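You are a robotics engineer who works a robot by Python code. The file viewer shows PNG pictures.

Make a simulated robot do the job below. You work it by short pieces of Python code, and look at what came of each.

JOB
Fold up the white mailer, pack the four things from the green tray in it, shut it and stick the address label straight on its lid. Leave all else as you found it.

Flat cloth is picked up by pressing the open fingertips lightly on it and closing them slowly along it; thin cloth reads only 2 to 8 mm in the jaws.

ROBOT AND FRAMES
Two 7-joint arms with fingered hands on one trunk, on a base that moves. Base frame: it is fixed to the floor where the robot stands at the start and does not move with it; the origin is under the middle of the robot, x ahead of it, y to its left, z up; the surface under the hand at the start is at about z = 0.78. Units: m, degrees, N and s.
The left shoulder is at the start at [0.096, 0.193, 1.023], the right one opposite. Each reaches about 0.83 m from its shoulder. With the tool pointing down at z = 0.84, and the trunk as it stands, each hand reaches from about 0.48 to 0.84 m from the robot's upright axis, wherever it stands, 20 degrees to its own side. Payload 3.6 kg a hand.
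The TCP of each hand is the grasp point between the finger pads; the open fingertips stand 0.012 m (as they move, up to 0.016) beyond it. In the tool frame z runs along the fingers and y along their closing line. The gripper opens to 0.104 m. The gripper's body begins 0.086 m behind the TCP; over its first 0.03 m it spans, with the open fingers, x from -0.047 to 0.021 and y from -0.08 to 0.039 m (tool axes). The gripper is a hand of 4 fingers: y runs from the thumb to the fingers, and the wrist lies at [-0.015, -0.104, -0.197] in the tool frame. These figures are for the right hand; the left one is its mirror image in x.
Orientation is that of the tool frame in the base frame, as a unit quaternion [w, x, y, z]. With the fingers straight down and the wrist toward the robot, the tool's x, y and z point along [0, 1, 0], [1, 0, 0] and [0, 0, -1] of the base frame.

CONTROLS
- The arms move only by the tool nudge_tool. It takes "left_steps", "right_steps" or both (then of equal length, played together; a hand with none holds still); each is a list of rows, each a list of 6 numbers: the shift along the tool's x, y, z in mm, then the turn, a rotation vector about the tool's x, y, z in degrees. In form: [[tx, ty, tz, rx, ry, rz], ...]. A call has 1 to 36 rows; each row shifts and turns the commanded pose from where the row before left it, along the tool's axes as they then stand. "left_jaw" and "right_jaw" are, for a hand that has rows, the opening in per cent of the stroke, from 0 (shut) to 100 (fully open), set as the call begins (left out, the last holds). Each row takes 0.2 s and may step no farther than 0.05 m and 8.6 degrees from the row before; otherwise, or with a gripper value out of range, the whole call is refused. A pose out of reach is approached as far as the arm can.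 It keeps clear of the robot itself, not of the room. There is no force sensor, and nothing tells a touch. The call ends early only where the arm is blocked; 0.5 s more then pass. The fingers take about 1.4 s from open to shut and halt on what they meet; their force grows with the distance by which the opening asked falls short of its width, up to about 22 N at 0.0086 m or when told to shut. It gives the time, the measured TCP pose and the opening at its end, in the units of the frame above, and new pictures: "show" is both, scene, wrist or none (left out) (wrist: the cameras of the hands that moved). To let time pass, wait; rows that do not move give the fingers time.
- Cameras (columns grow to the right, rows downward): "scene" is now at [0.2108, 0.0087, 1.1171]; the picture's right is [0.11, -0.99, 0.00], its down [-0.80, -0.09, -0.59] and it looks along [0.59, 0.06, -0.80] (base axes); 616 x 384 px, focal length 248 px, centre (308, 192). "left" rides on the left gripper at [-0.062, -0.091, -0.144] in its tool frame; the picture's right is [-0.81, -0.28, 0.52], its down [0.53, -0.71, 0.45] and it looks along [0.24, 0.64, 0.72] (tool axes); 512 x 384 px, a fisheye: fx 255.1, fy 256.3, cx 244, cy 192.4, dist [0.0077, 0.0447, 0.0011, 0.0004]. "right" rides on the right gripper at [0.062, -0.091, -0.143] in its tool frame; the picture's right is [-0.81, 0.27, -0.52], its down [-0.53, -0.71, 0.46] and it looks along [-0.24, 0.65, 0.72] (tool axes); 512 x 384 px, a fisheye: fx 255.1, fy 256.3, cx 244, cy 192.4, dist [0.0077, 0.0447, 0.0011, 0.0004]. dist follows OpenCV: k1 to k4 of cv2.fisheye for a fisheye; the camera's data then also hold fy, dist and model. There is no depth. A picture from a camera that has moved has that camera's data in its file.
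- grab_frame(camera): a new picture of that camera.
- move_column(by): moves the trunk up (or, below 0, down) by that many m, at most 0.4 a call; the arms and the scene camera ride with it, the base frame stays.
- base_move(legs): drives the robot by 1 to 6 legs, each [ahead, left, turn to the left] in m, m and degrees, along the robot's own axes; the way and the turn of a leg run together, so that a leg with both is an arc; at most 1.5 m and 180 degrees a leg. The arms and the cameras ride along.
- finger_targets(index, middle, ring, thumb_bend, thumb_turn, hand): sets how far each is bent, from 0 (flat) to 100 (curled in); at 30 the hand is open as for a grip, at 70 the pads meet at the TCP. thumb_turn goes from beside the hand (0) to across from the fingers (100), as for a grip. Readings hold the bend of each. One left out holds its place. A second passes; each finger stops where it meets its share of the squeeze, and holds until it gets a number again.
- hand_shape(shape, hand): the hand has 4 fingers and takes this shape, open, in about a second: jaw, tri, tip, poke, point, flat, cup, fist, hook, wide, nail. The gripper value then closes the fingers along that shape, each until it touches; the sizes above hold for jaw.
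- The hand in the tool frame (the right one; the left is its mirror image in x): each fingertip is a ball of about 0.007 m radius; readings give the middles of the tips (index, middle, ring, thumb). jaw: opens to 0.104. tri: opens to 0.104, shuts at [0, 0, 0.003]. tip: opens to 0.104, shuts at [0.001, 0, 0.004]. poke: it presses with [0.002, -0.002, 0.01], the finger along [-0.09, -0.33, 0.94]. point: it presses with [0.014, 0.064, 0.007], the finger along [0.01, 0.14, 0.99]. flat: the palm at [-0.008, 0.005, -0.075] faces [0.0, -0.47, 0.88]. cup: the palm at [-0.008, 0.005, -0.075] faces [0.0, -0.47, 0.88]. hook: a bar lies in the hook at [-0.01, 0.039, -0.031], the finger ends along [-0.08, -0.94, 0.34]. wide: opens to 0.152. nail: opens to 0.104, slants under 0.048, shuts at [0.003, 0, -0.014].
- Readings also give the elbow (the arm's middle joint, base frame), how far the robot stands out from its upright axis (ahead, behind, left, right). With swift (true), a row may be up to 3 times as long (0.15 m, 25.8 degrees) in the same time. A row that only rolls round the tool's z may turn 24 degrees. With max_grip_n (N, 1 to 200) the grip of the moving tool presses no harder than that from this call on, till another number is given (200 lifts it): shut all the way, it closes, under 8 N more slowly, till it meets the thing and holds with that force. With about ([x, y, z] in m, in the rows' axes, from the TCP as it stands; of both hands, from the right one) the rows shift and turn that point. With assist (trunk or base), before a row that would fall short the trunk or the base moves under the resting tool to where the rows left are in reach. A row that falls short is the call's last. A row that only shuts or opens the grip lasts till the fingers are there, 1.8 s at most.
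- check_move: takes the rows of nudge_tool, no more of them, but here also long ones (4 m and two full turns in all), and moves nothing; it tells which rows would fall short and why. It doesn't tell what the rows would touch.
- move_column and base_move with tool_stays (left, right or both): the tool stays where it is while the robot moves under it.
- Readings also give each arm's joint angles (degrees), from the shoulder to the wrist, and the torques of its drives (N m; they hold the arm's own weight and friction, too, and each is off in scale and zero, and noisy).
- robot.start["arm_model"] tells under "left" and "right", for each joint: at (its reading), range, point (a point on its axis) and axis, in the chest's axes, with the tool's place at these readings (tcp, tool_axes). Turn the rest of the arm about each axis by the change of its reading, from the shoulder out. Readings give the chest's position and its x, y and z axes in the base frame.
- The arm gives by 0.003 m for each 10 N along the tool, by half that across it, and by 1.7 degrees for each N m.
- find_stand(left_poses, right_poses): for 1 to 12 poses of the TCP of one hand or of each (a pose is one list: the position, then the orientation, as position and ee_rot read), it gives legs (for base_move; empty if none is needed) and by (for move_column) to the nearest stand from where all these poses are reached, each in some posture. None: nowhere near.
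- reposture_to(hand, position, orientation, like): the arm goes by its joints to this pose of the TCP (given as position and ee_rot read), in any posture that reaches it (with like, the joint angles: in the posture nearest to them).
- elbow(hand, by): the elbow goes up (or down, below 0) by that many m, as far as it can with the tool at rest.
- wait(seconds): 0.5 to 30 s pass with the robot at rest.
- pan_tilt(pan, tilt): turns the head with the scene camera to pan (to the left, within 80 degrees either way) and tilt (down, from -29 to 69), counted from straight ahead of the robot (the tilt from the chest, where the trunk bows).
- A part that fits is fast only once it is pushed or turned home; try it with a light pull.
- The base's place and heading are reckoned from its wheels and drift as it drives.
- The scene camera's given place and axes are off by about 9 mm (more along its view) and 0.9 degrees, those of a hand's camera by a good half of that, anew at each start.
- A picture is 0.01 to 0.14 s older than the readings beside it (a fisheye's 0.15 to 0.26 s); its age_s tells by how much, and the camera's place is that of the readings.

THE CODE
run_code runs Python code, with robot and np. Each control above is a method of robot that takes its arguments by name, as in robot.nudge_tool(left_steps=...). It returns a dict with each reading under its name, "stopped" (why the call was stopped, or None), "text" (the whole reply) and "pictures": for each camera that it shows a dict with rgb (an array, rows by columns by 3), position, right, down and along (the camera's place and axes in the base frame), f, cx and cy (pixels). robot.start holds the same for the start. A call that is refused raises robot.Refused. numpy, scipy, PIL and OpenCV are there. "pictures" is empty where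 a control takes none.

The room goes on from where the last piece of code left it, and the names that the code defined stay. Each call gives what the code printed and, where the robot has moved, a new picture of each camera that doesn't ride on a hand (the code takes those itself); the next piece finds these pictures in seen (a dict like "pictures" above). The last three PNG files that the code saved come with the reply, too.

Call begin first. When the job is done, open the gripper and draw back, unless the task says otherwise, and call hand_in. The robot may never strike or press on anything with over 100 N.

Request:
begin()

```text
The code runs in /workdir/runs/start0.
time: 0.0
left_position: [0.5273, 0.1708, 1.0555]
left_ee_rot: [0.0, 0.707, 0.708, 0.0]
left_width: 0.1038
left_shape: jaw
left_bend: [30.0, 30.0, 30.0, 30.0, 97.0]
left_fingertips: [[-0.0056, 0.0579, 0.0031], [0.0108, 0.059, 0.0036], [0.028, 0.0601, 0.0005], [0.0001, -0.0591, 0.0018]]
left_joint angles: [128.8, 40.7, -45.8, 108.3, 69.5, -115.2, 52.7]
left_joint torques: [15.64, 0.45, 5.65, -2.17, -0.67, 0.64, 0.0]
left_elbow: [0.3443, 0.3791, 1.0479]
right_position: [0.486, -0.2053, 1.0682]
right_ee_rot: [-0.001, 0.708, 0.707, 0.0]
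right_width: 0.1037
right_shape: jaw
right_bend: [30.0, 30.0, 30.0, 30.0, 97.0]
right_fingertips: [[0.006, 0.0578, 0.0022], [-0.0104, 0.0593, 0.0035], [-0.0281, 0.059, 0.0004], [-0.0001, -0.0591, 0.0021]]
right_joint angles: [132.5, 49.7, -45.6, 114.3, -101.2, 115.2, -125.7]
right_joint torques: [12.32, 0.21, 5.09, -1.31, -0.55, -0.43, 0.02]
right_elbow: [0.3106, -0.4189, 1.0645]
trunk travel left (down, up): [-0.25, 0.286]
robot x, y, heading: [0.0032, -0.0018, 0.1]
stands out: [0.603, 0.292, 0.458, 0.495]
chest position: [0.0805, 0.0003, 1.0342]
chest axes: [[0.8012, 0.0, -0.5984], [0.0, 1.0, 0.0], [0.5984, 0.0, 0.8012]]
head pan, tilt: [6.1, 53.5]
at 0 s; pictures: scene
```

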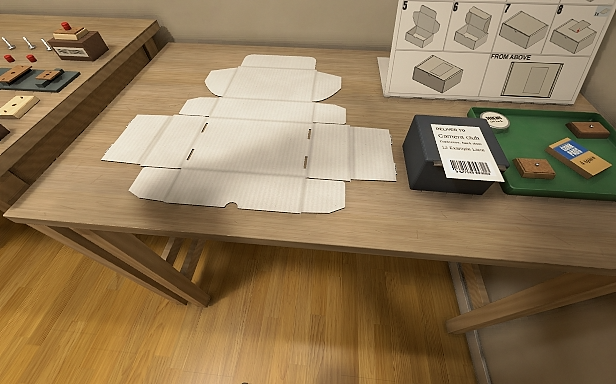

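```python
import json
from PIL import Image
s=robot.start
for k,v in s.items():
    if k not in('pictures','text'): print(k,v)
p=s['pictures']
for c in p: print(c,{k:v for k,v in p[c].items() if k!='rgb'})
def save(im,name,sc=1):
    I=Image.fromarray(np.asarray(im).astype('uint8'))
    if sc!=1: I=I.resize((int(I.width*sc),int(I.height*sc)),Image.LANCZOS)
    I.save(name)
r=robot.pan_tilt(pan=-25,tilt=25)
print(r['text'])
save(r['pictures']['scene']['rgb'],'a.png',2.5)
```

```text
stopped None
time 0.0
left_position [0.5273, 0.1708, 1.0555]
left_ee_rot [0.0, 0.707, 0.708, 0.0]
left_width 0.1038
left_shape jaw
left_bend [30.0, 30.0, 30.0, 30.0, 97.0]
left_fingertips [[-0.0056, 0.0579, 0.0031], [0.0108, 0.059, 0.0036], [0.028, 0.0601, 0.0005], [0.0001, -0.0591, 0.0018]]
left_joint angles [128.8, 40.7, -45.8, 108.3, 69.5, -115.2, 52.7]
left_joint torques [15.64, 0.45, 5.65, -2.17, -0.67, 0.64, 0.0]
left_elbow [0.3443, 0.3791, 1.0479]
right_position [0.486, -0.2053, 1.0682]
right_ee_rot [-0.001, 0.708, 0.707, 0.0]
right_width 0.1037
right_shape jaw
right_bend [30.0, 30.0, 30.0, 30.0, 97.0]
right_fingertips [[0.006, 0.0578, 0.0022], [-0.0104, 0.0593, 0.0035], [-0.0281, 0.059, 0.0004], [-0.0001, -0.0591, 0.0021]]
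right_joint angles [132.5, 49.7, -45.6, 114.3, -101.2, 115.2, -125.7]
right_joint torques [12.32, 0.21, 5.09, -1.31, -0.55, -0.43, 0.02]
right_elbow [0.3106, -0.4189, 1.0645]
trunk travel left (down, up) [-0.25, 0.286]
robot x, y, heading [0.0032, -0.0018, 0.1]
stands out [0.603, 0.292, 0.458, 0.495]
chest position [0.0805, 0.0003, 1.0342]
chest axes [[0.8012, 0.0, -0.5984], [0.0, 1.0, 0.0], [0.5984, 0.0, 0.8012]]
head pan, tilt [6.1, 53.5]
arm_model {'left': {'at': [128.83, 40.72, -45.8, 108.26, 69.54, -115.17, 52.74], 'range': [[-66.0, 170.0], [-23.0, 147.0], [-147.0, 147.0], [2.0, 144.0], [-164.0, 164.0], [-115.0, 115.0], [-172.0, 172.0]], 'point': [[0.02, 0.1246, 0.0], [0.02, 0.1926, 0.0], [0.0753, 0.2537, 0.0445], [0.2021, 0.3803, 0.1727], [0.1943, 0.327, 0.2529], [0.1445, 0.1859, 0.3793], [0.1973, 0.1859, 0.3639]], 'axis': [[0.0, -1.0, 0.0], [-0.6271, 0.0, 0.779], [-0.5904, -0.6524, -0.4753], [0.8038, -0.5284, -0.2732], [0.2542, 0.7204, -0.6453], [-0.2228, -0.6056, -0.7639], [-0.9599, -0.0004, 0.2804]], 'slides': [False, False, False, False, False, False, False], 'tcp': [0.3462, 0.171, 0.2836], 'tool_axes': [[-0.0005, 1.0, -0.0001], [0.8016, 0.0004, 0.5979], [0.5979, 0.0002, -0.8016]]}, 'right': {'at': [132.54, 49.67, -45.65, 114.28, -101.24, 115.16, -125.67], 'range': [[-66.0, 170.0], [-23.0, 147.0], [-147.0, 147.0], [2.0, 144.0], [-164.0, 164.0], [-115.0, 115.0], [-172.0, 172.0]], 'point': [[0.02, -0.1246, 0.0], [0.02, -0.1926, 0.0], [0.0646, -0.264, 0.041], [0.1667, -0.417, 0.1623], [0.1545, -0.3639, 0.2421], [0.1034, -0.2199, 0.3647], [0.1562, -0.2199, 0.3493]], 'axis': [[0.0, -1.0, 0.0], [0.6761, 0.0, -0.7369], [0.4769, -0.7624, 0.4375], [-0.8761, -0.4524, 0.1666], [-0.2608, 0.7353, 0.6256], [-0.227, 0.5831, -0.78], [0.9602, 0.0, -0.2794]], 'slides': [False, False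, False, False, False, False, False], 'tcp': [0.3052, -0.2049, 0.2692], 'tool_axes': [[0.0, 1.0, 0.0], [0.801, 0.0, 0.5987], [0.5987, 0.0, -0.801]]}}
scene {'position': array([0.2108, 0.0087, 1.1171]), 'right': array([ 0.1064, -0.9943,  0.    ]), 'down': array([-0.7996, -0.0856, -0.5944]), 'along': array([ 0.591 ,  0.0632, -0.8042]), 'f': 248.4, 'cx': 308.0, 'cy': 192.0, 'age_s': 0.038}
right {'position': array([ 0.3949, -0.1428,  1.2115]), 'right': array([ 0.2747, -0.8102,  0.5178]), 'down': array([-0.7127, -0.5331, -0.456 ]), 'along': array([ 0.6455, -0.2438, -0.7238]), 'f': 255.1, 'cx': 244.0, 'cy': 192.4, 'fy': 256.3, 'dist': array([0.0077, 0.0447, 0.0011, 0.0004]), 'model': 'fisheye', 'age_s': 0.224}
left {'position': array([0.435 , 0.1092, 1.1979]), 'right': array([-0.2756, -0.8104, -0.517 ]), 'down': array([-0.7142,  0.5326, -0.4541]), 'along': array([ 0.6434,  0.2442, -0.7255]), 'f': 255.1, 'cx': 244.0, 'cy': 192.4, 'fy': 256.3, 'dist': array([0.0077, 0.0447, 0.0011, 0.0004]), 'model': 'fisheye', 'age_s': 0.217}
time: 1.4
left_position: [0.5273, 0.1708, 1.0555]
left_ee_rot: [0.0, 0.707, 0.708, 0.0]
left_width: 0.1038
left_shape: jaw
left_bend: [30.0, 30.0, 30.0, 30.0, 97.0]
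left_fingertips: [[-0.0056, 0.0579, 0.0031], [0.0108, 0.059, 0.0036], [0.028, 0.0601, 0.0005], [0.0001, -0.0591, 0.0018]]
left_joint angles: [128.8, 40.7, -45.8, 108.3, 69.5, -115.2, 52.7]
left_joint torques: [15.66, 0.68, 5.62, -2.36, -0.67, 0.67, 0.0]
left_elbow: [0.3443, 0.3791, 1.0479]
right_position: [0.486, -0.2053, 1.0682]
right_ee_rot: [-0.001, 0.708, 0.707, 0.0]
right_width: 0.1037
right_shape: jaw
right_bend: [30.0, 30.0, 30.0, 30.0, 97.0]
right_fingertips: [[0.006, 0.0578, 0.0022], [-0.0104, 0.0593, 0.0035], [-0.0281, 0.059, 0.0004], [-0.0001, -0.0591, 0.0021]]
right_joint angles: [132.5, 49.7, -45.6, 114.3, -101.2, 115.2, -125.7]
right_joint torques: [12.48, 0.38, 4.91, -1.8, -0.56, -0.43, 0.03]
right_elbow: [0.3106, -0.4189, 1.0645]
trunk travel left (down, up): [-0.25, 0.286]
robot x, y, heading: [0.0032, -0.0018, 0.1]
stands out: [0.603, 0.292, 0.458, 0.495]
chest position: [0.0805, 0.0003, 1.0342]
chest axes: [[0.8012, 0.0, -0.5984], [0.0, 1.0, 0.0], [0.5984, 0.0, 0.8012]]
head pan, tilt: [-25.0, 25.0]
at 1 s; pictures: scene, a.png
```

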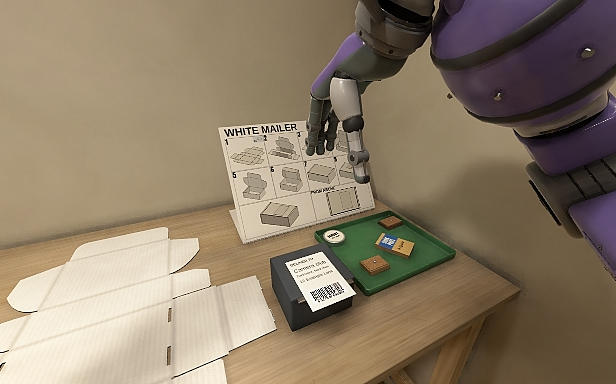

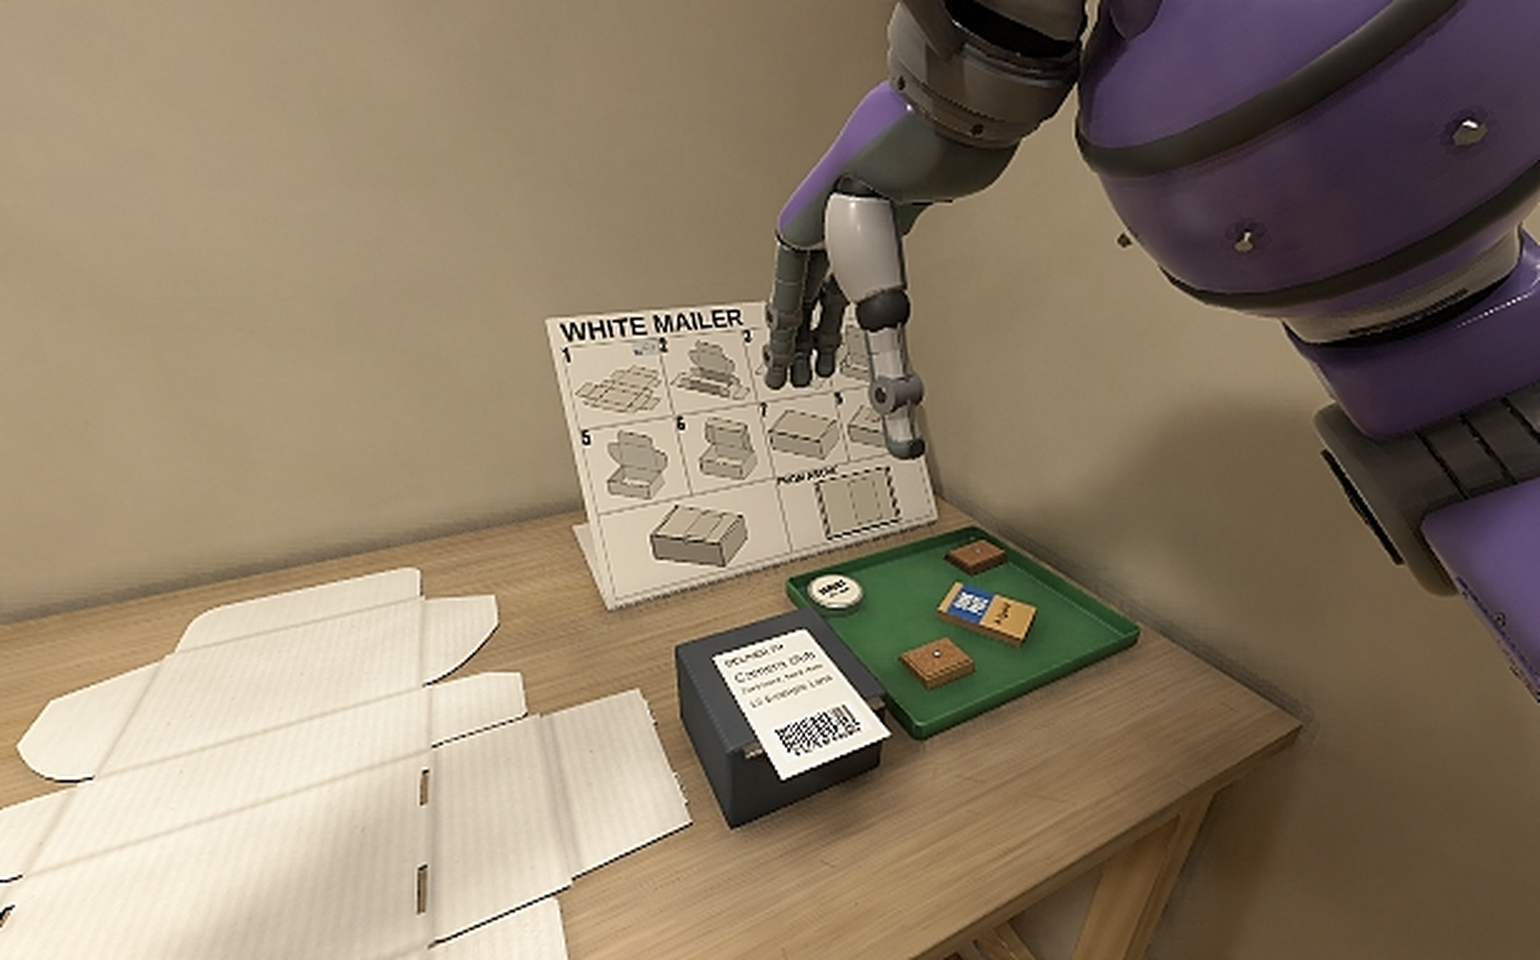

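```python
import cv2, time
from scipy.spatial.transform import Rotation as Rot
np.set_printoptions(precision=4,suppress=True,linewidth=160)
def q2R(q): return Rot.from_quat([q[1],q[2],q[3],q[0]]).as_matrix()
def R2q(R):
    q=Rot.from_matrix(R).as_quat(); return [float(q[3]),float(q[0]),float(q[1]),float(q[2])]
ST={}
def upd(r):
    for k,v in r.items():
        if k not in('pictures',): ST[k]=v
    return r
upd(r)
def pose(h): return np.array(ST[h+'_position']),q2R(ST[h+'_ee_rot'])
def grab(c):
    r=robot.grab_frame(camera=c)
    return r['pictures'][c]
def ray(p,u,v):
    if p.get('model')=='fisheye':
        K=np.array([[p['f'],0,p['cx']],[0,p['fy'],p['cy']],[0,0,1.]])
        x=(u-p['cx'])/p['f']; y=(v-p['cy'])/p['fy']; td=np.hypot(x,y); th=td
        k=p['dist']
        for i in range(20):
            f=th*(1+k[0]*th**2+k[1]*th**4+k[2]*th**6+k[3]*th**8)-td
            df=1+3*k[0]*th**2+5*k[1]*th**4+7*k[2]*th**6+9*k[3]*th**8
            th-=f/df
        s=np.sin(th)/td if td>1e-9 else 1
        d=np.array([x*s,y*s,np.cos(th)])
    else:
        d=np.array([(u-p['cx'])/p['f'],(v-p['cy'])/p['f'],1.])
    d=d[0]*p['right']+d[1]*p['down']+d[2]*p['along']
    return d/np.linalg.norm(d)
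def onz(p,u,v,z):
    d=ray(p,u,v); o=p['position']; return o+d*(z-o[2])/d[2]
def proj(p,P):
    P=np.asarray(P,float); d=P-p['position']
    x=d@p['right'];y=d@p['down'];z=d@p['along']
    if p.get('model')=='fisheye':
        rr=np.hypot(x,y); th=np.arctan2(rr,z);k=p['dist']
        td=th*(1+k[0]*th**2+k[1]*th**4+k[2]*th**6+k[3]*th**8)
        s=td/np.maximum(rr,1e-9)
        return np.stack([p['cx']+p['f']*x*s,p['cy']+p['fy']*y*s],-1)
    return np.stack([p['cx']+p['f']*x/z,p['cy']+p['f']*y/z],-1)
def crop(p,box,sc,name):
    im=p['rgb'] if isinstance(p,dict) else p
    x0,y0,x1,y1=box
    I=Image.fromarray(im[y0:y1,x0:x1].astype('uint8')).resize((int((x1-x0)*sc),int((y1-y0)*sc)),Image.BICUBIC)
    I.save(name)
pr=grab('right'); pl=grab('left')
save(pr['rgb'],'r.png',2); save(pl['rgb'],'l.png',2)
print(robot.grab_frame(camera='right').keys())
```

```text
dict_keys(['stopped', 'text', 'taken', 'pictures'])
at 1 s; pictures: r.png, l.png
```

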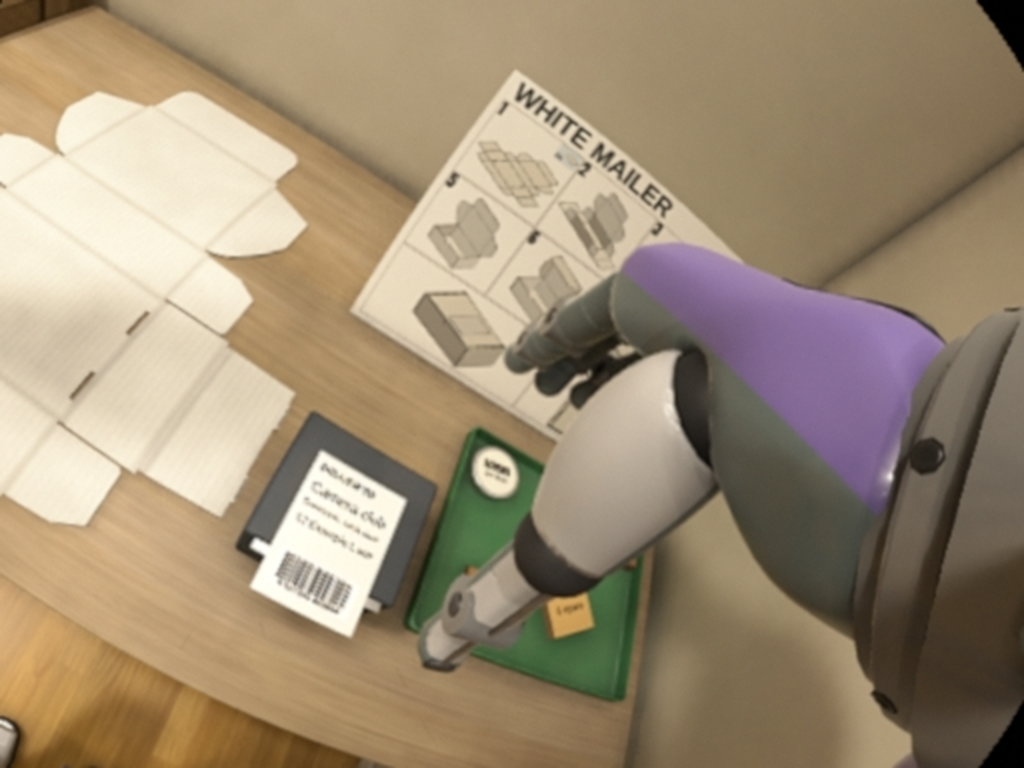

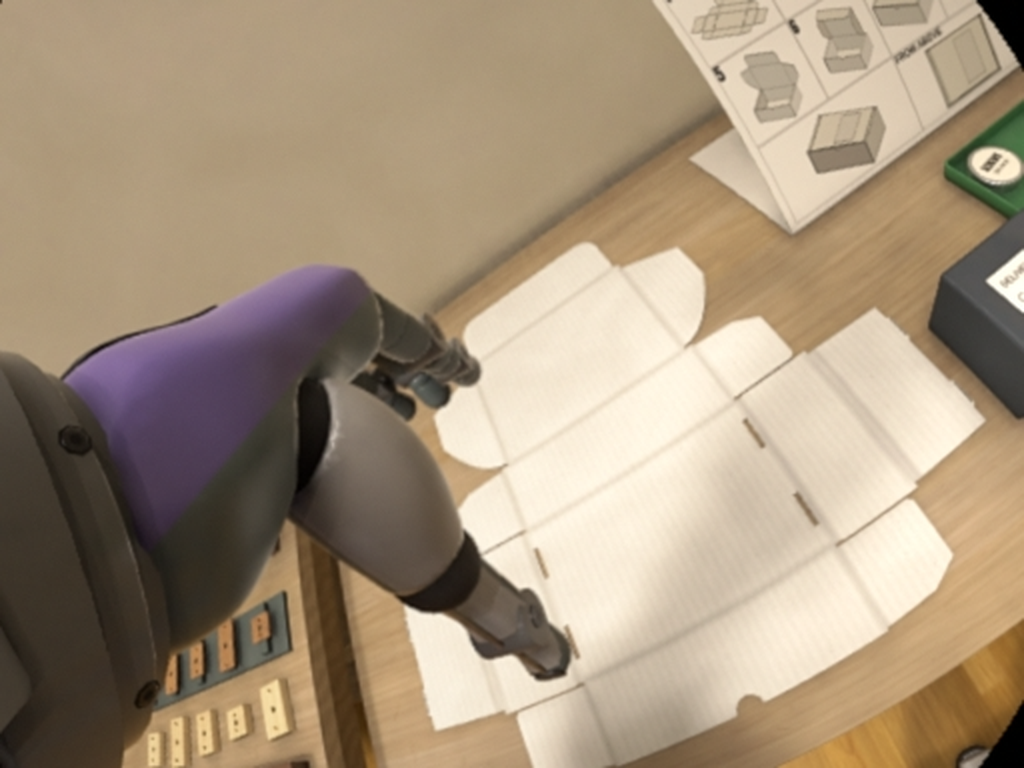

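```python
p0=robot.start['pictures']['scene']
save(p0['rgb'],'a.png',3)
for n,(u,v) in dict(sheetL=(384,96),sheetR=(574,104),tabFL=(4,216),tabBL=(168,42),trayFL=(504,194),trayBL=(468,108),blockFL=(411,190)).items(): print(n,onz(p0,u,v,0.78))
```

```text
sheetL [ 0.758  -0.1133  0.78  ]
sheetR [ 0.772  -0.5428  0.78  ]
tabFL [0.3608 0.5063 0.78  ]
tabBL [0.9784 0.5199 0.78  ]
trayFL [ 0.4894 -0.2922  0.78  ]
trayBL [ 0.7305 -0.2977  0.78  ]
blockFL [ 0.4813 -0.1382  0.78  ]
at 1 s; pictures: a.png
```

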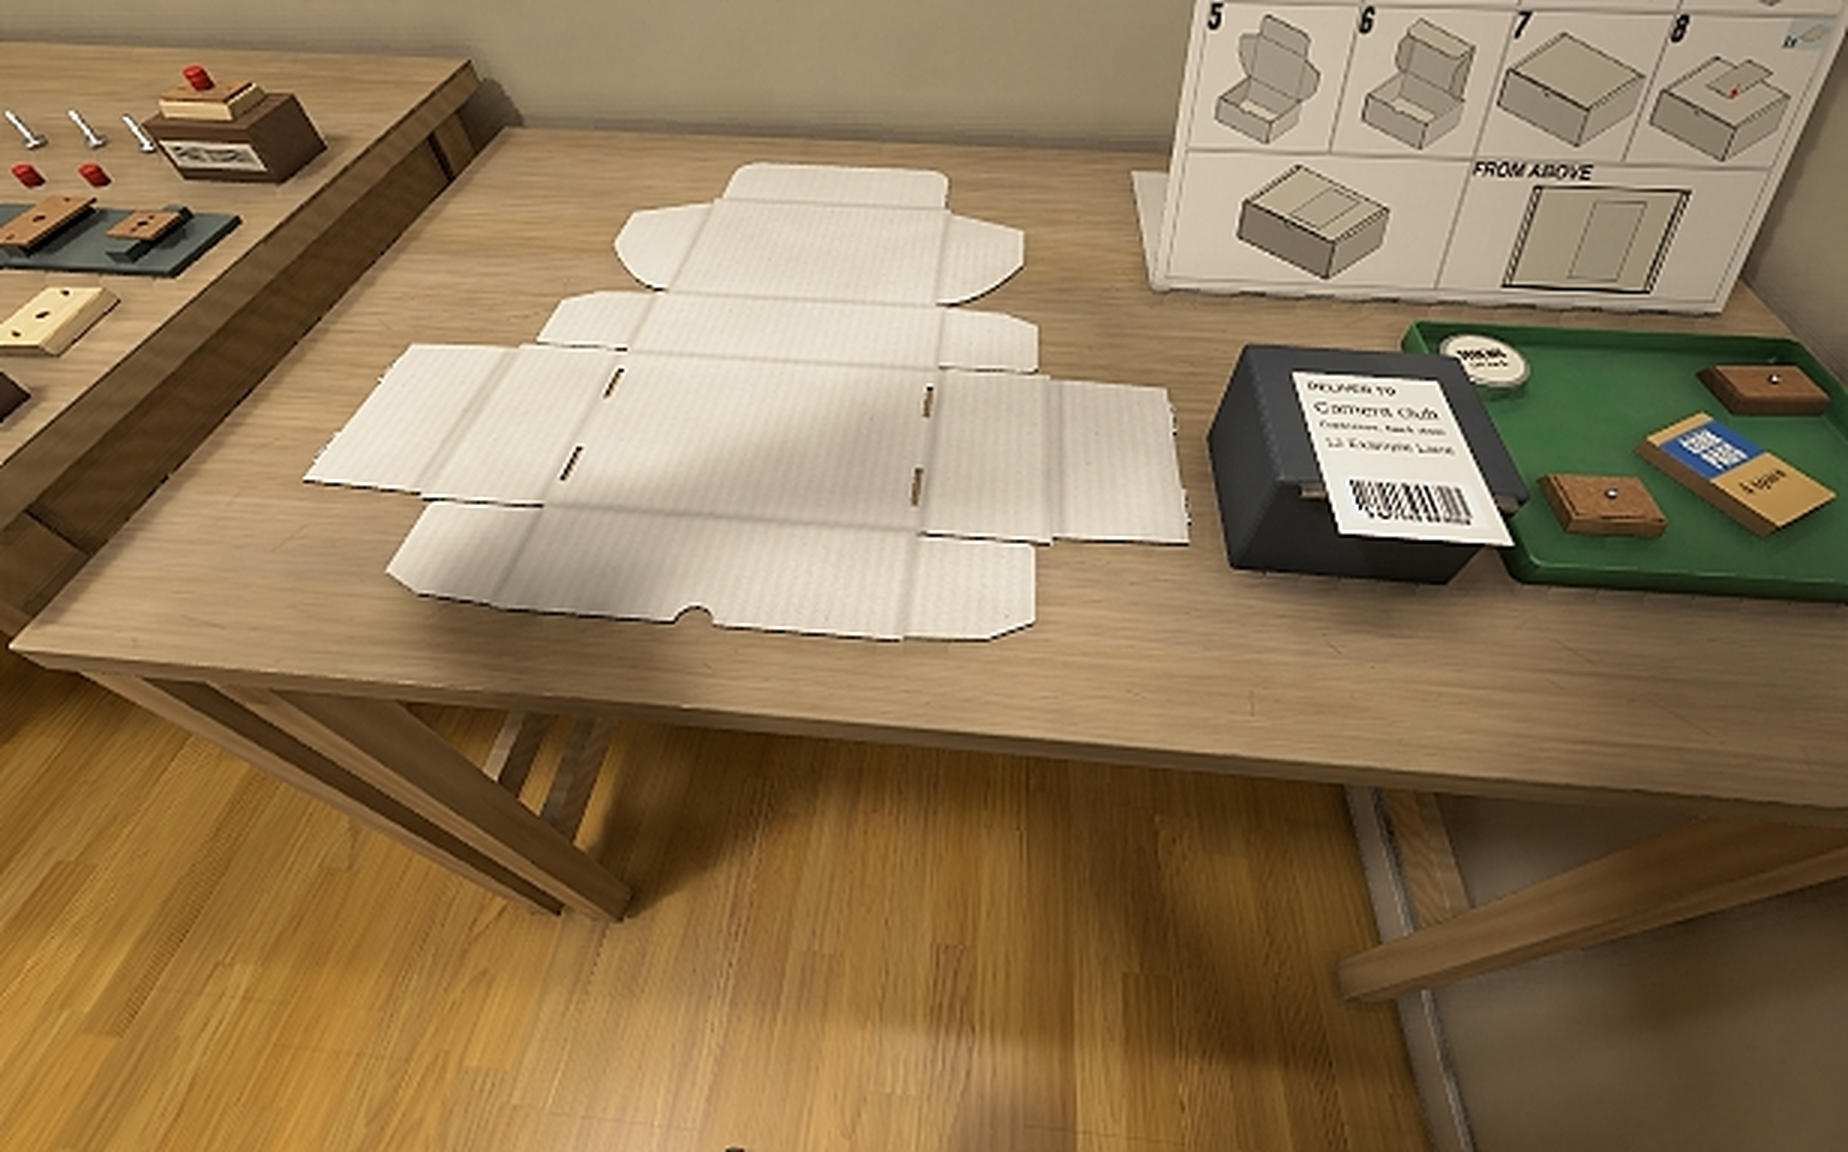

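```python
pts=dict(baseFL=(544,506),baseFR=(918,534),baseBL=(628,350),baseBR=(940,367),
 frontL=(492,606),frontR=(903,639),notch=(694,606),
 fearL1=(430,503),fearL2=(387,571),fearL3=(418,595),fearR1=(1035,545),fearR2=(1036,622),fearR3=(990,638),
 sideLF=(422,497),sideLB=(520,346),innerLF=(304,480),innerLB=(411,345),
 sideRF=(1052,544),sideRB=(1050,376),innerRF=(1188,543),innerRB=(1168,389),
 backL=(664,291),backR=(942,305),bearL1=(538,342),bearL2=(566,298),bearR1=(1038,371),bearR2=(1038,325),
 lidL=(714,203),lidR=(950,212),tuckL=(740,166),tuckR=(945,174),wingL=(615,243),wingL2=(634,211),wingR=(1024,232),wingR2=(1024,264),
 slotL1a=(563,479),slotL1b=(579,447),slotL2a=(608,396),slotL2b=(621,369),slotR1a=(915,505),slotR1b=(919,468),slotR2a=(927,417),slotR2b=(930,387))
for n,(u,v) in pts.items(): print(n,onz(p0,(u+.5)/3-.5,(v+.5)/3-.5,0.783))

DOWN=np.array([[0,1,0],[1,0,0],[0,0,-1.]]).T
def rx(a): return Rot.from_euler('x',a,degrees=True).as_matrix()
def ry(a): return Rot.from_euler('y',a,degrees=True).as_matrix()
def rz(a): return Rot.from_euler('z',a,degrees=True).as_matrix()
CMD={h:pose(h) for h in('left','right')}
def sync(h=None):
    for k in([h] if h else ('left','right')): CMD[k]=pose(k)
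def interp(P0,R0,P1,R1,n):
    rv=Rot.from_matrix(R0.T@R1).as_rotvec()
    return [(P0+(P1-P0)*(i/n),R0@Rot.from_rotvec(rv*i/n).as_matrix()) for i in range(1,n+1)]
def nsteps(P0,R0,P1,R1,st,da):
    a=np.degrees(np.linalg.norm(Rot.from_matrix(R0.T@R1).as_rotvec()))
    return max(1,int(np.ceil(np.linalg.norm(P1-P0)/st-1e-9)),int(np.ceil(a/da-1e-9)))
def torows(P,R,seq):
    rows=[]
    for P1,R1 in seq:
        t=R.T@(P1-P)*1000; rv=np.degrees(Rot.from_matrix(R.T@R1).as_rotvec())
        rows.append([float(x) for x in list(t)+list(rv)]); P,R=P1,R1
    return rows
def plan(L=None,Rr=None,st=0.03,da=7):
    # L, Rr: lists of waypoints (P,R) (R None = keep); equal length if both
    W={'left':L,'right':Rr}; W={k:([v] if isinstance(v,tuple) else v) for k,v in W.items() if v is not None}
    cur={k:CMD[k] for k in W}; seq={k:[] for k in W}
    N=max(len(v) for v in W.values())
    for i in range(N):
        tg={}
        for k in W:
            w=W[k][min(i,len(W[k])-1)]
            tg[k]=(cur[k][0] if w[0] is None else np.array(w[0],float),cur[k][1] if w[1] is None else w[1])
        n=max(nsteps(*cur[k],*tg[k],st,da) for k in W)
        for k in W:
            seq[k]+=interp(*cur[k],*tg[k],n); cur[k]=tg[k]
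    return seq
def chk(L=None,Rr=None,st=0.05,da=8.5):
    seq=plan(L,Rr,st,da)
    kw={k+'_steps':torows(*CMD[k],v) for k,v in seq.items()}
    r=robot.check_move(**kw); print(r['text']); return r
def brief(hs=('left','right')):
    for k in hs:
        P,R=pose(k); e=np.degrees(Rot.from_matrix(R@CMD[k][1].T).as_rotvec())
        print(k,'P',P,'err mm',((P-CMD[k][0])*1000).round(1),'rot',e.round(1),'w',ST[k+'_width'],'q',ST[k+'_joint angles'])
def mv(L=None,Rr=None,st=0.03,da=7,lj=None,rj=None,quiet=False,**kw0):
    seq=plan(L,Rr,st,da); n=len(next(iter(seq.values())))
    for i in range(0,n,36):
        kw=dict(kw0)
        for k,v in seq.items(): kw[k+'_steps']=torows(*CMD[k],v[i:i+36])
        if i==0:
            if lj is not None: kw['left_jaw']=lj
            if rj is not None: kw['right_jaw']=rj
        r=upd(robot.nudge_tool(**kw))
        for k,v in seq.items(): CMD[k]=v[i:i+36][-1]
        if r['stopped']:
            print('STOPPED',r['stopped']); brief(seq.keys())
            for k in seq: sync(k)
            return False
    if not quiet: brief(seq.keys())
    return True
chk(Rr=(np.array([0.55,-0.35,1.05]),ry(-30)@DOWN))
```

```text
baseFL [0.4847 0.2678 0.783 ]
baseFR [0.4869 0.0423 0.783 ]
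baseBL [0.6355 0.269  0.783 ]
baseBR [0.6403 0.044  0.783 ]
frontL [0.4119 0.2662 0.783 ]
frontR [0.4148 0.0421 0.783 ]
notch [0.4236 0.1573 0.783 ]
fearL1 [0.4797 0.337  0.783 ]
fearL2 [0.4284 0.3354 0.783 ]
fearL3 [0.4146 0.3098 0.783 ]
fearR1 [ 0.4858 -0.0256  0.783 ]
fearR2 [ 0.4329 -0.0271  0.783 ]
fearR3 [ 0.4203 -0.0033  0.783 ]
sideLF [0.4838 0.3442 0.783 ]
sideLB [0.6317 0.3483 0.783 ]
innerLF [0.4895 0.4237 0.783 ]
innerLB [0.6244 0.4273 0.783 ]
sideRF [ 0.4876 -0.0353  0.783 ]
sideRB [ 0.6386 -0.0331  0.783 ]
innerRF [ 0.4967 -0.1133  0.783 ]
innerRB [ 0.6333 -0.1136  0.783 ]
backL [0.7099 0.2664 0.783 ]
backR [0.7145 0.0495 0.783 ]
bearL1 [0.6376 0.3373 0.783 ]
bearL2 [0.6928 0.3385 0.783 ]
bearR1 [ 0.6432 -0.0247  0.783 ]
bearR2 [ 0.6968 -0.0238  0.783 ]
lidL [0.8462 0.2647 0.783 ]
lidR [0.853  0.0554 0.783 ]
tuckL [0.9161 0.2593 0.783 ]
tuckR [0.9211 0.066  0.783 ]
wingL [0.7731 0.3288 0.783 ]
wingL2 [0.8253 0.3306 0.783 ]
wingR [ 0.8268 -0.0098  0.783 ]
wingR2 [ 0.7777 -0.0111  0.783 ]
slotL1a [0.5074 0.2652 0.783 ]
slotL1b [0.5356 0.2661 0.783 ]
slotL2a [0.5855 0.2654 0.783 ]
slotL2b [0.6142 0.2666 0.783 ]
slotR1a [0.5091 0.0466 0.783 ]
slotR1b [0.5402 0.0477 0.783 ]
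slotR2a [0.5876 0.0477 0.783 ]
slotR2b [0.6181 0.0488 0.783 ]
every row is in reach
right fingertips at the last pose, as now bent (base frame): [[0.602, -0.344, 1.076], [0.603, -0.361, 1.076], [0.601, -0.378, 1.079], [0.5, -0.35, 1.018]]
at 1 s; pictures: scene
```

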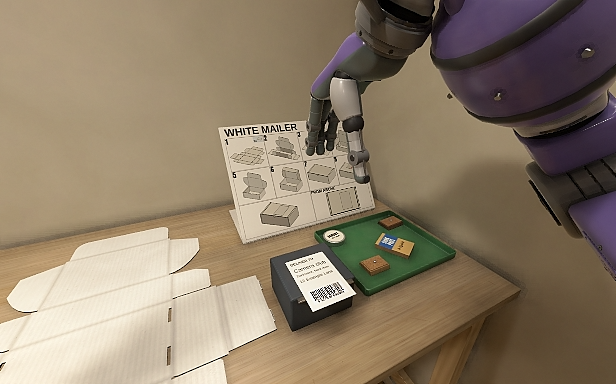

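```python
chk(Rr=(np.array([0.66,-0.36,0.96]),ry(-15)@DOWN))
mv(Rr=[(np.array([0.55,-0.30,1.03]),ry(-15)@DOWN),(np.array([0.66,-0.36,0.96]),ry(-15)@DOWN)])
pr=grab('right'); save(pr['rgb'],'r.png',3)
```

```text
every row is in reach
right fingertips at the last pose, as now bent (base frame): [[0.717, -0.353, 0.972], [0.718, -0.37, 0.971], [0.717, -0.387, 0.975], [0.604, -0.36, 0.943]]
right P [ 0.6615 -0.3589  0.9606] err mm [1.5 1.1 0.6] rot [-0.1 -0.2  0.2] w 0.1038 q [115.6, 63.3, -56.0, 91.2, -116.5, 66.3, -155.0]
at 4 s; pictures: scene, r.png
```

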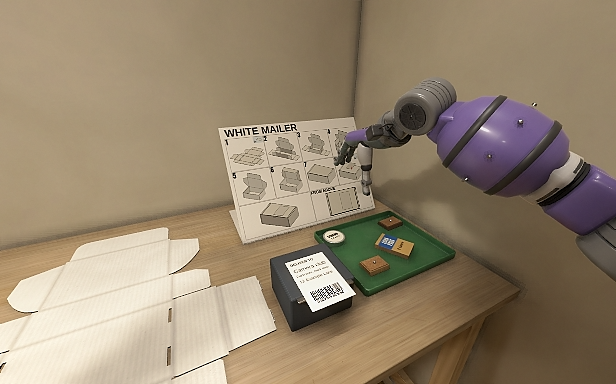

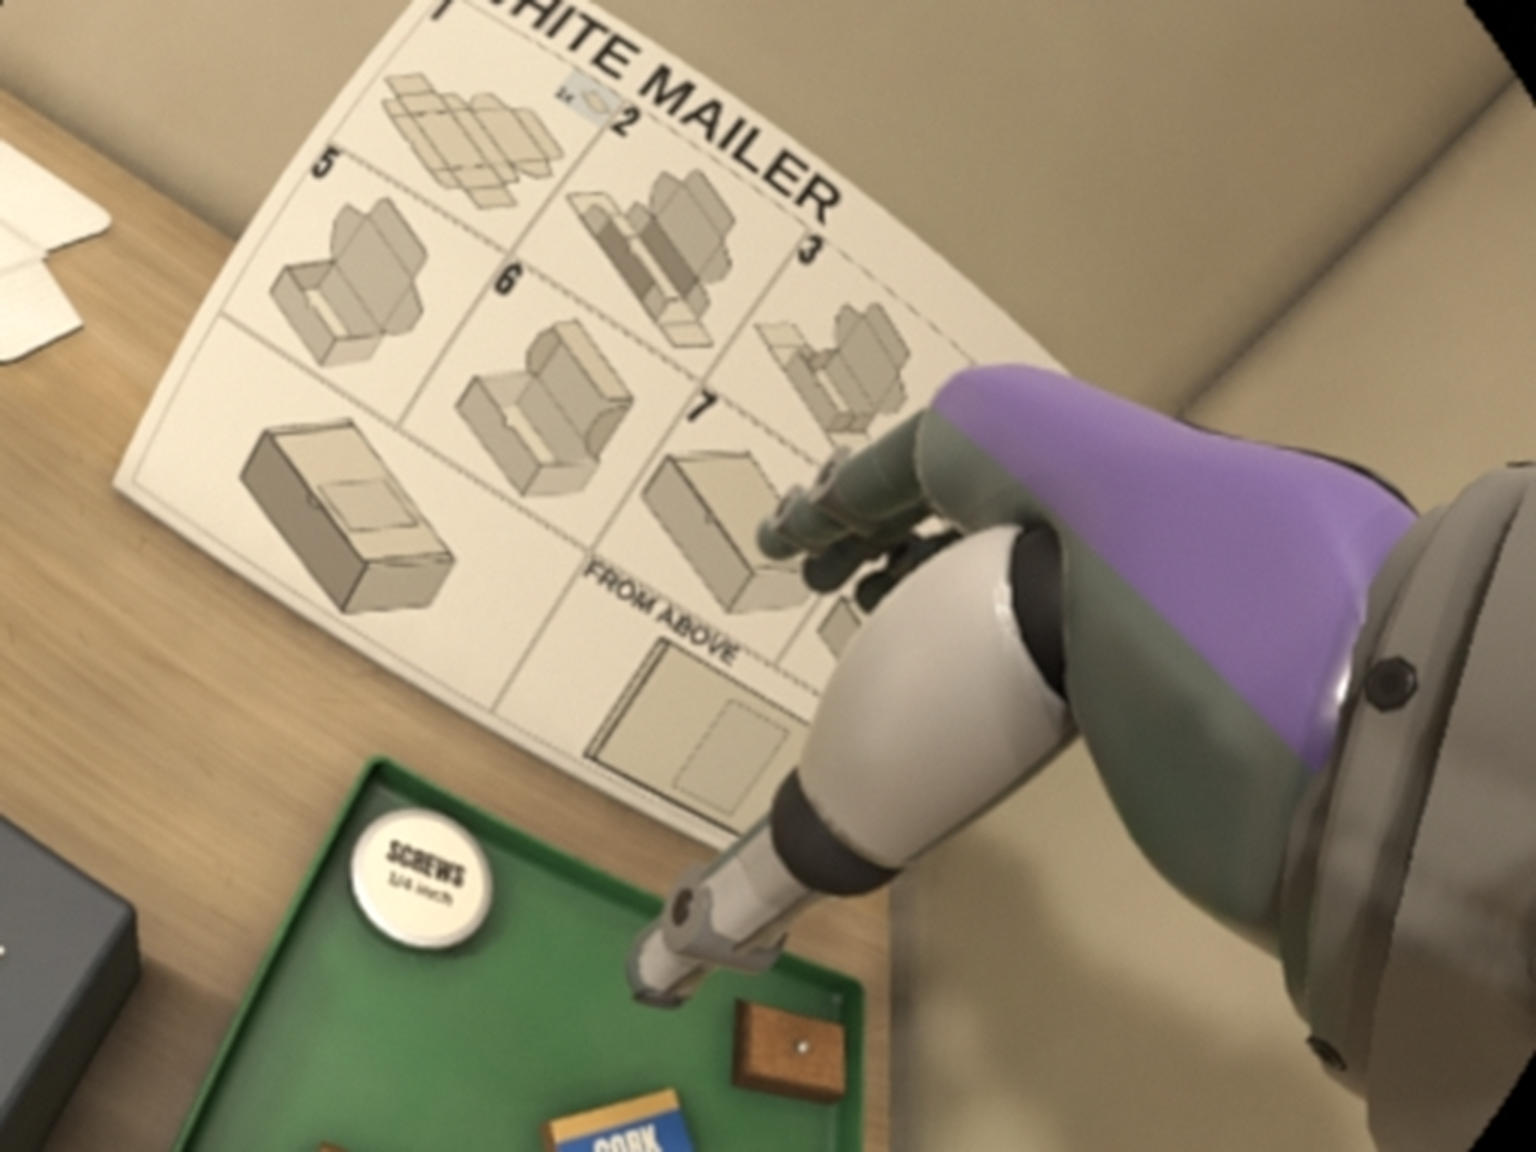

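```python
def virt(p,target,fov=60,size=(1000,750),up=(0,0,1)):
    a=np.array(target,float)-p['position']; a/=np.linalg.norm(a)
    rt=np.cross(a,up); rt/=np.linalg.norm(rt); dn=np.cross(a,rt)
    f=size[0]/2/np.tan(np.radians(fov/2))
    u,v=np.meshgrid(np.arange(size[0]),np.arange(size[1]))
    D=a+((u-size[0]/2)/f)[...,None]*rt+((v-size[1]/2)/f)[...,None]*dn
    uv=proj(p,p['position']+D).astype('float32')
    im=cv2.remap(p['rgb'].astype('uint8'),uv[...,0],uv[...,1],cv2.INTER_CUBIC)
    return dict(rgb=im,position=p['position'],right=rt,down=dn,along=a,f=f,cx=size[0]/2,cy=size[1]/2)
save(virt(pr,(0.8,-0.28,0.93),80,(1300,1000))['rgb'],'a.png')
chk(Rr=(np.array([0.66,-0.46,0.93]),rz(-20)@ry(-10)@DOWN))
mv(Rr=(np.array([0.66,-0.46,0.93]),rz(-20)@ry(-10)@DOWN))
pr2=grab('right'); save(virt(pr2,(0.8,-0.4,0.93),80,(1300,1000))['rgb'],'b.png')
```

```text
every row is in reach
right fingertips at the last pose, as now bent (base frame): [[0.716, -0.473, 0.937], [0.712, -0.49, 0.937], [0.705, -0.505, 0.941], [0.606, -0.44, 0.918]]
right P [ 0.6604 -0.4585  0.9308] err mm [0.4 1.5 0.8] rot [-0.1 -0.1 -0. ] w 0.1038 q [115.4, 63.4, -57.4, 80.2, -124.8, 71.1, -146.8]
at 5 s; pictures: scene, a.png, b.png
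```

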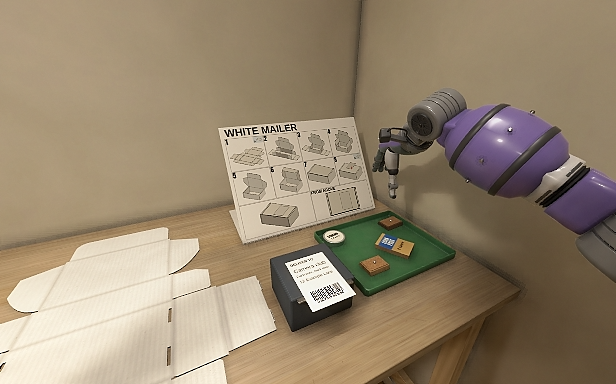

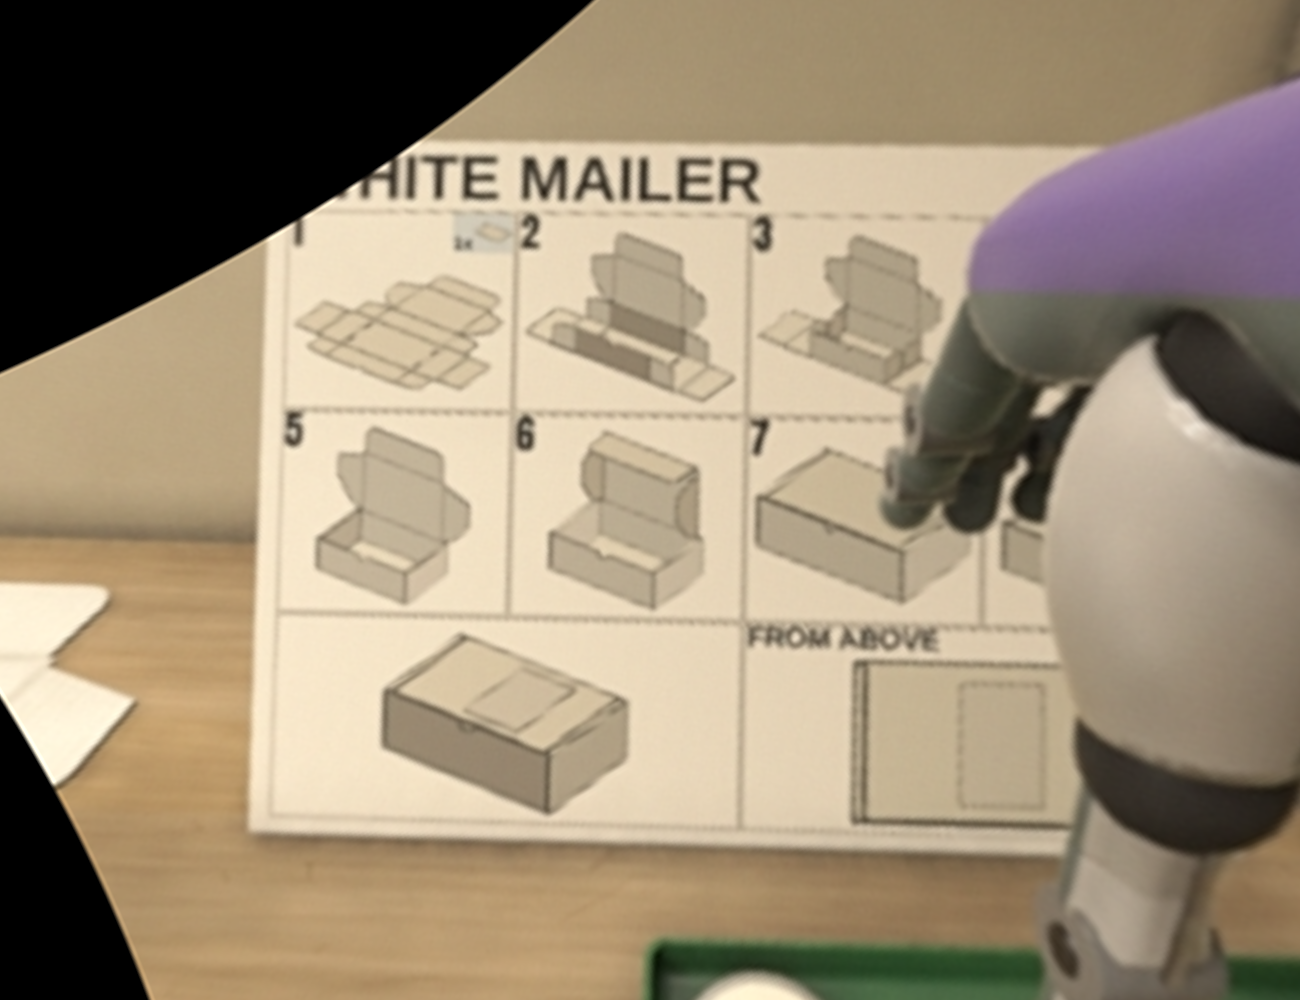

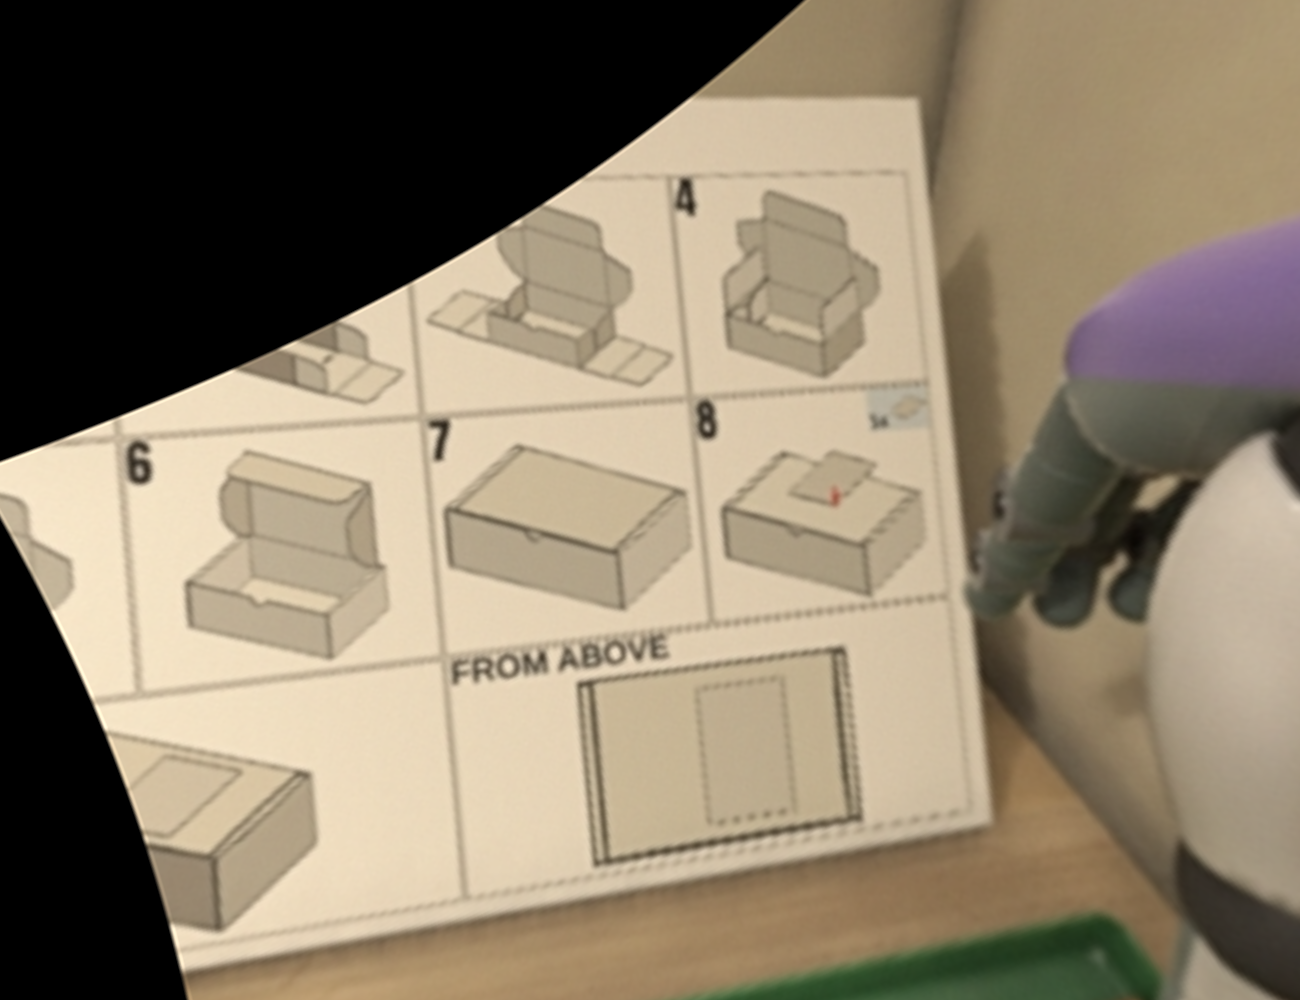

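```python
sheetpic=pr2
mv(Rr=[(np.array([0.60,-0.36,1.0]),ry(-10)@DOWN),(np.array([0.55,-0.25,1.03]),DOWN)])
robot.pan_tilt(pan=0,tilt=50)
r=upd(robot.base_move(legs=[[-0.02,0.156,0]])); sync(); print(r['text'])
ps=r['pictures']['scene']
save(ps['rgb'],'a.png',3)
```

```text
right P [ 0.5499 -0.2476  1.0305] err mm [-0.1  2.4  0.5] rot [-0.3  0.   0.1] w 0.1038 q [129.8, 55.1, -54.6, 105.5, -106.7, 101.1, -137.4]
time: 11.0
left_position: [0.5064, 0.33, 1.0547]
left_ee_rot: [0.0, 0.706, 0.708, -0.001]
left_width: 0.1038
left_shape: jaw
left_bend: [30.0, 30.0, 30.0, 30.0, 97.0]
left_fingertips: [[-0.0056, 0.0579, 0.0031], [0.0108, 0.059, 0.0036], [0.028, 0.0601, 0.0005], [0.0001, -0.0591, 0.0018]]
left_joint angles: [128.4, 40.9, -45.9, 108.5, 69.4, -114.9, 52.8]
left_joint torques: [16.32, 0.11, 5.45, -2.24, -0.72, 0.5, -0.03]
left_elbow: [0.3219, 0.5376, 1.0554]
right_position: [0.5293, -0.0899, 1.0291]
right_ee_rot: [0.002, 0.706, 0.709, -0.003]
right_width: 0.1038
right_shape: jaw
right_bend: [30.0, 30.0, 30.0, 30.0, 97.0]
right_fingertips: [[0.006, 0.0578, 0.0022], [-0.0104, 0.0593, 0.0035], [-0.0281, 0.059, 0.0004], [-0.0001, -0.0591, 0.0021]]
right_joint angles: [129.7, 55.2, -54.6, 105.6, -106.6, 101.0, -137.4]
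right_joint torques: [12.89, 0.48, 6.39, -0.56, -0.43, -0.63, -0.01]
right_elbow: [0.2672, -0.2769, 1.052]
trunk travel left (down, up): [-0.252, 0.284]
robot x, y, heading: [-0.0202, 0.1586, -0.1]
stands out: [0.626, 0.291, 0.458, 0.513]
chest position: [0.0583, 0.1565, 1.0367]
chest axes: [[0.8024, 0.002, -0.5968], [-0.0021, 1.0, 0.0006], [0.5968, 0.0007, 0.8024]]
head pan, tilt: [0.0, 50.1]
at 11 s; pictures: scene, a.png
```

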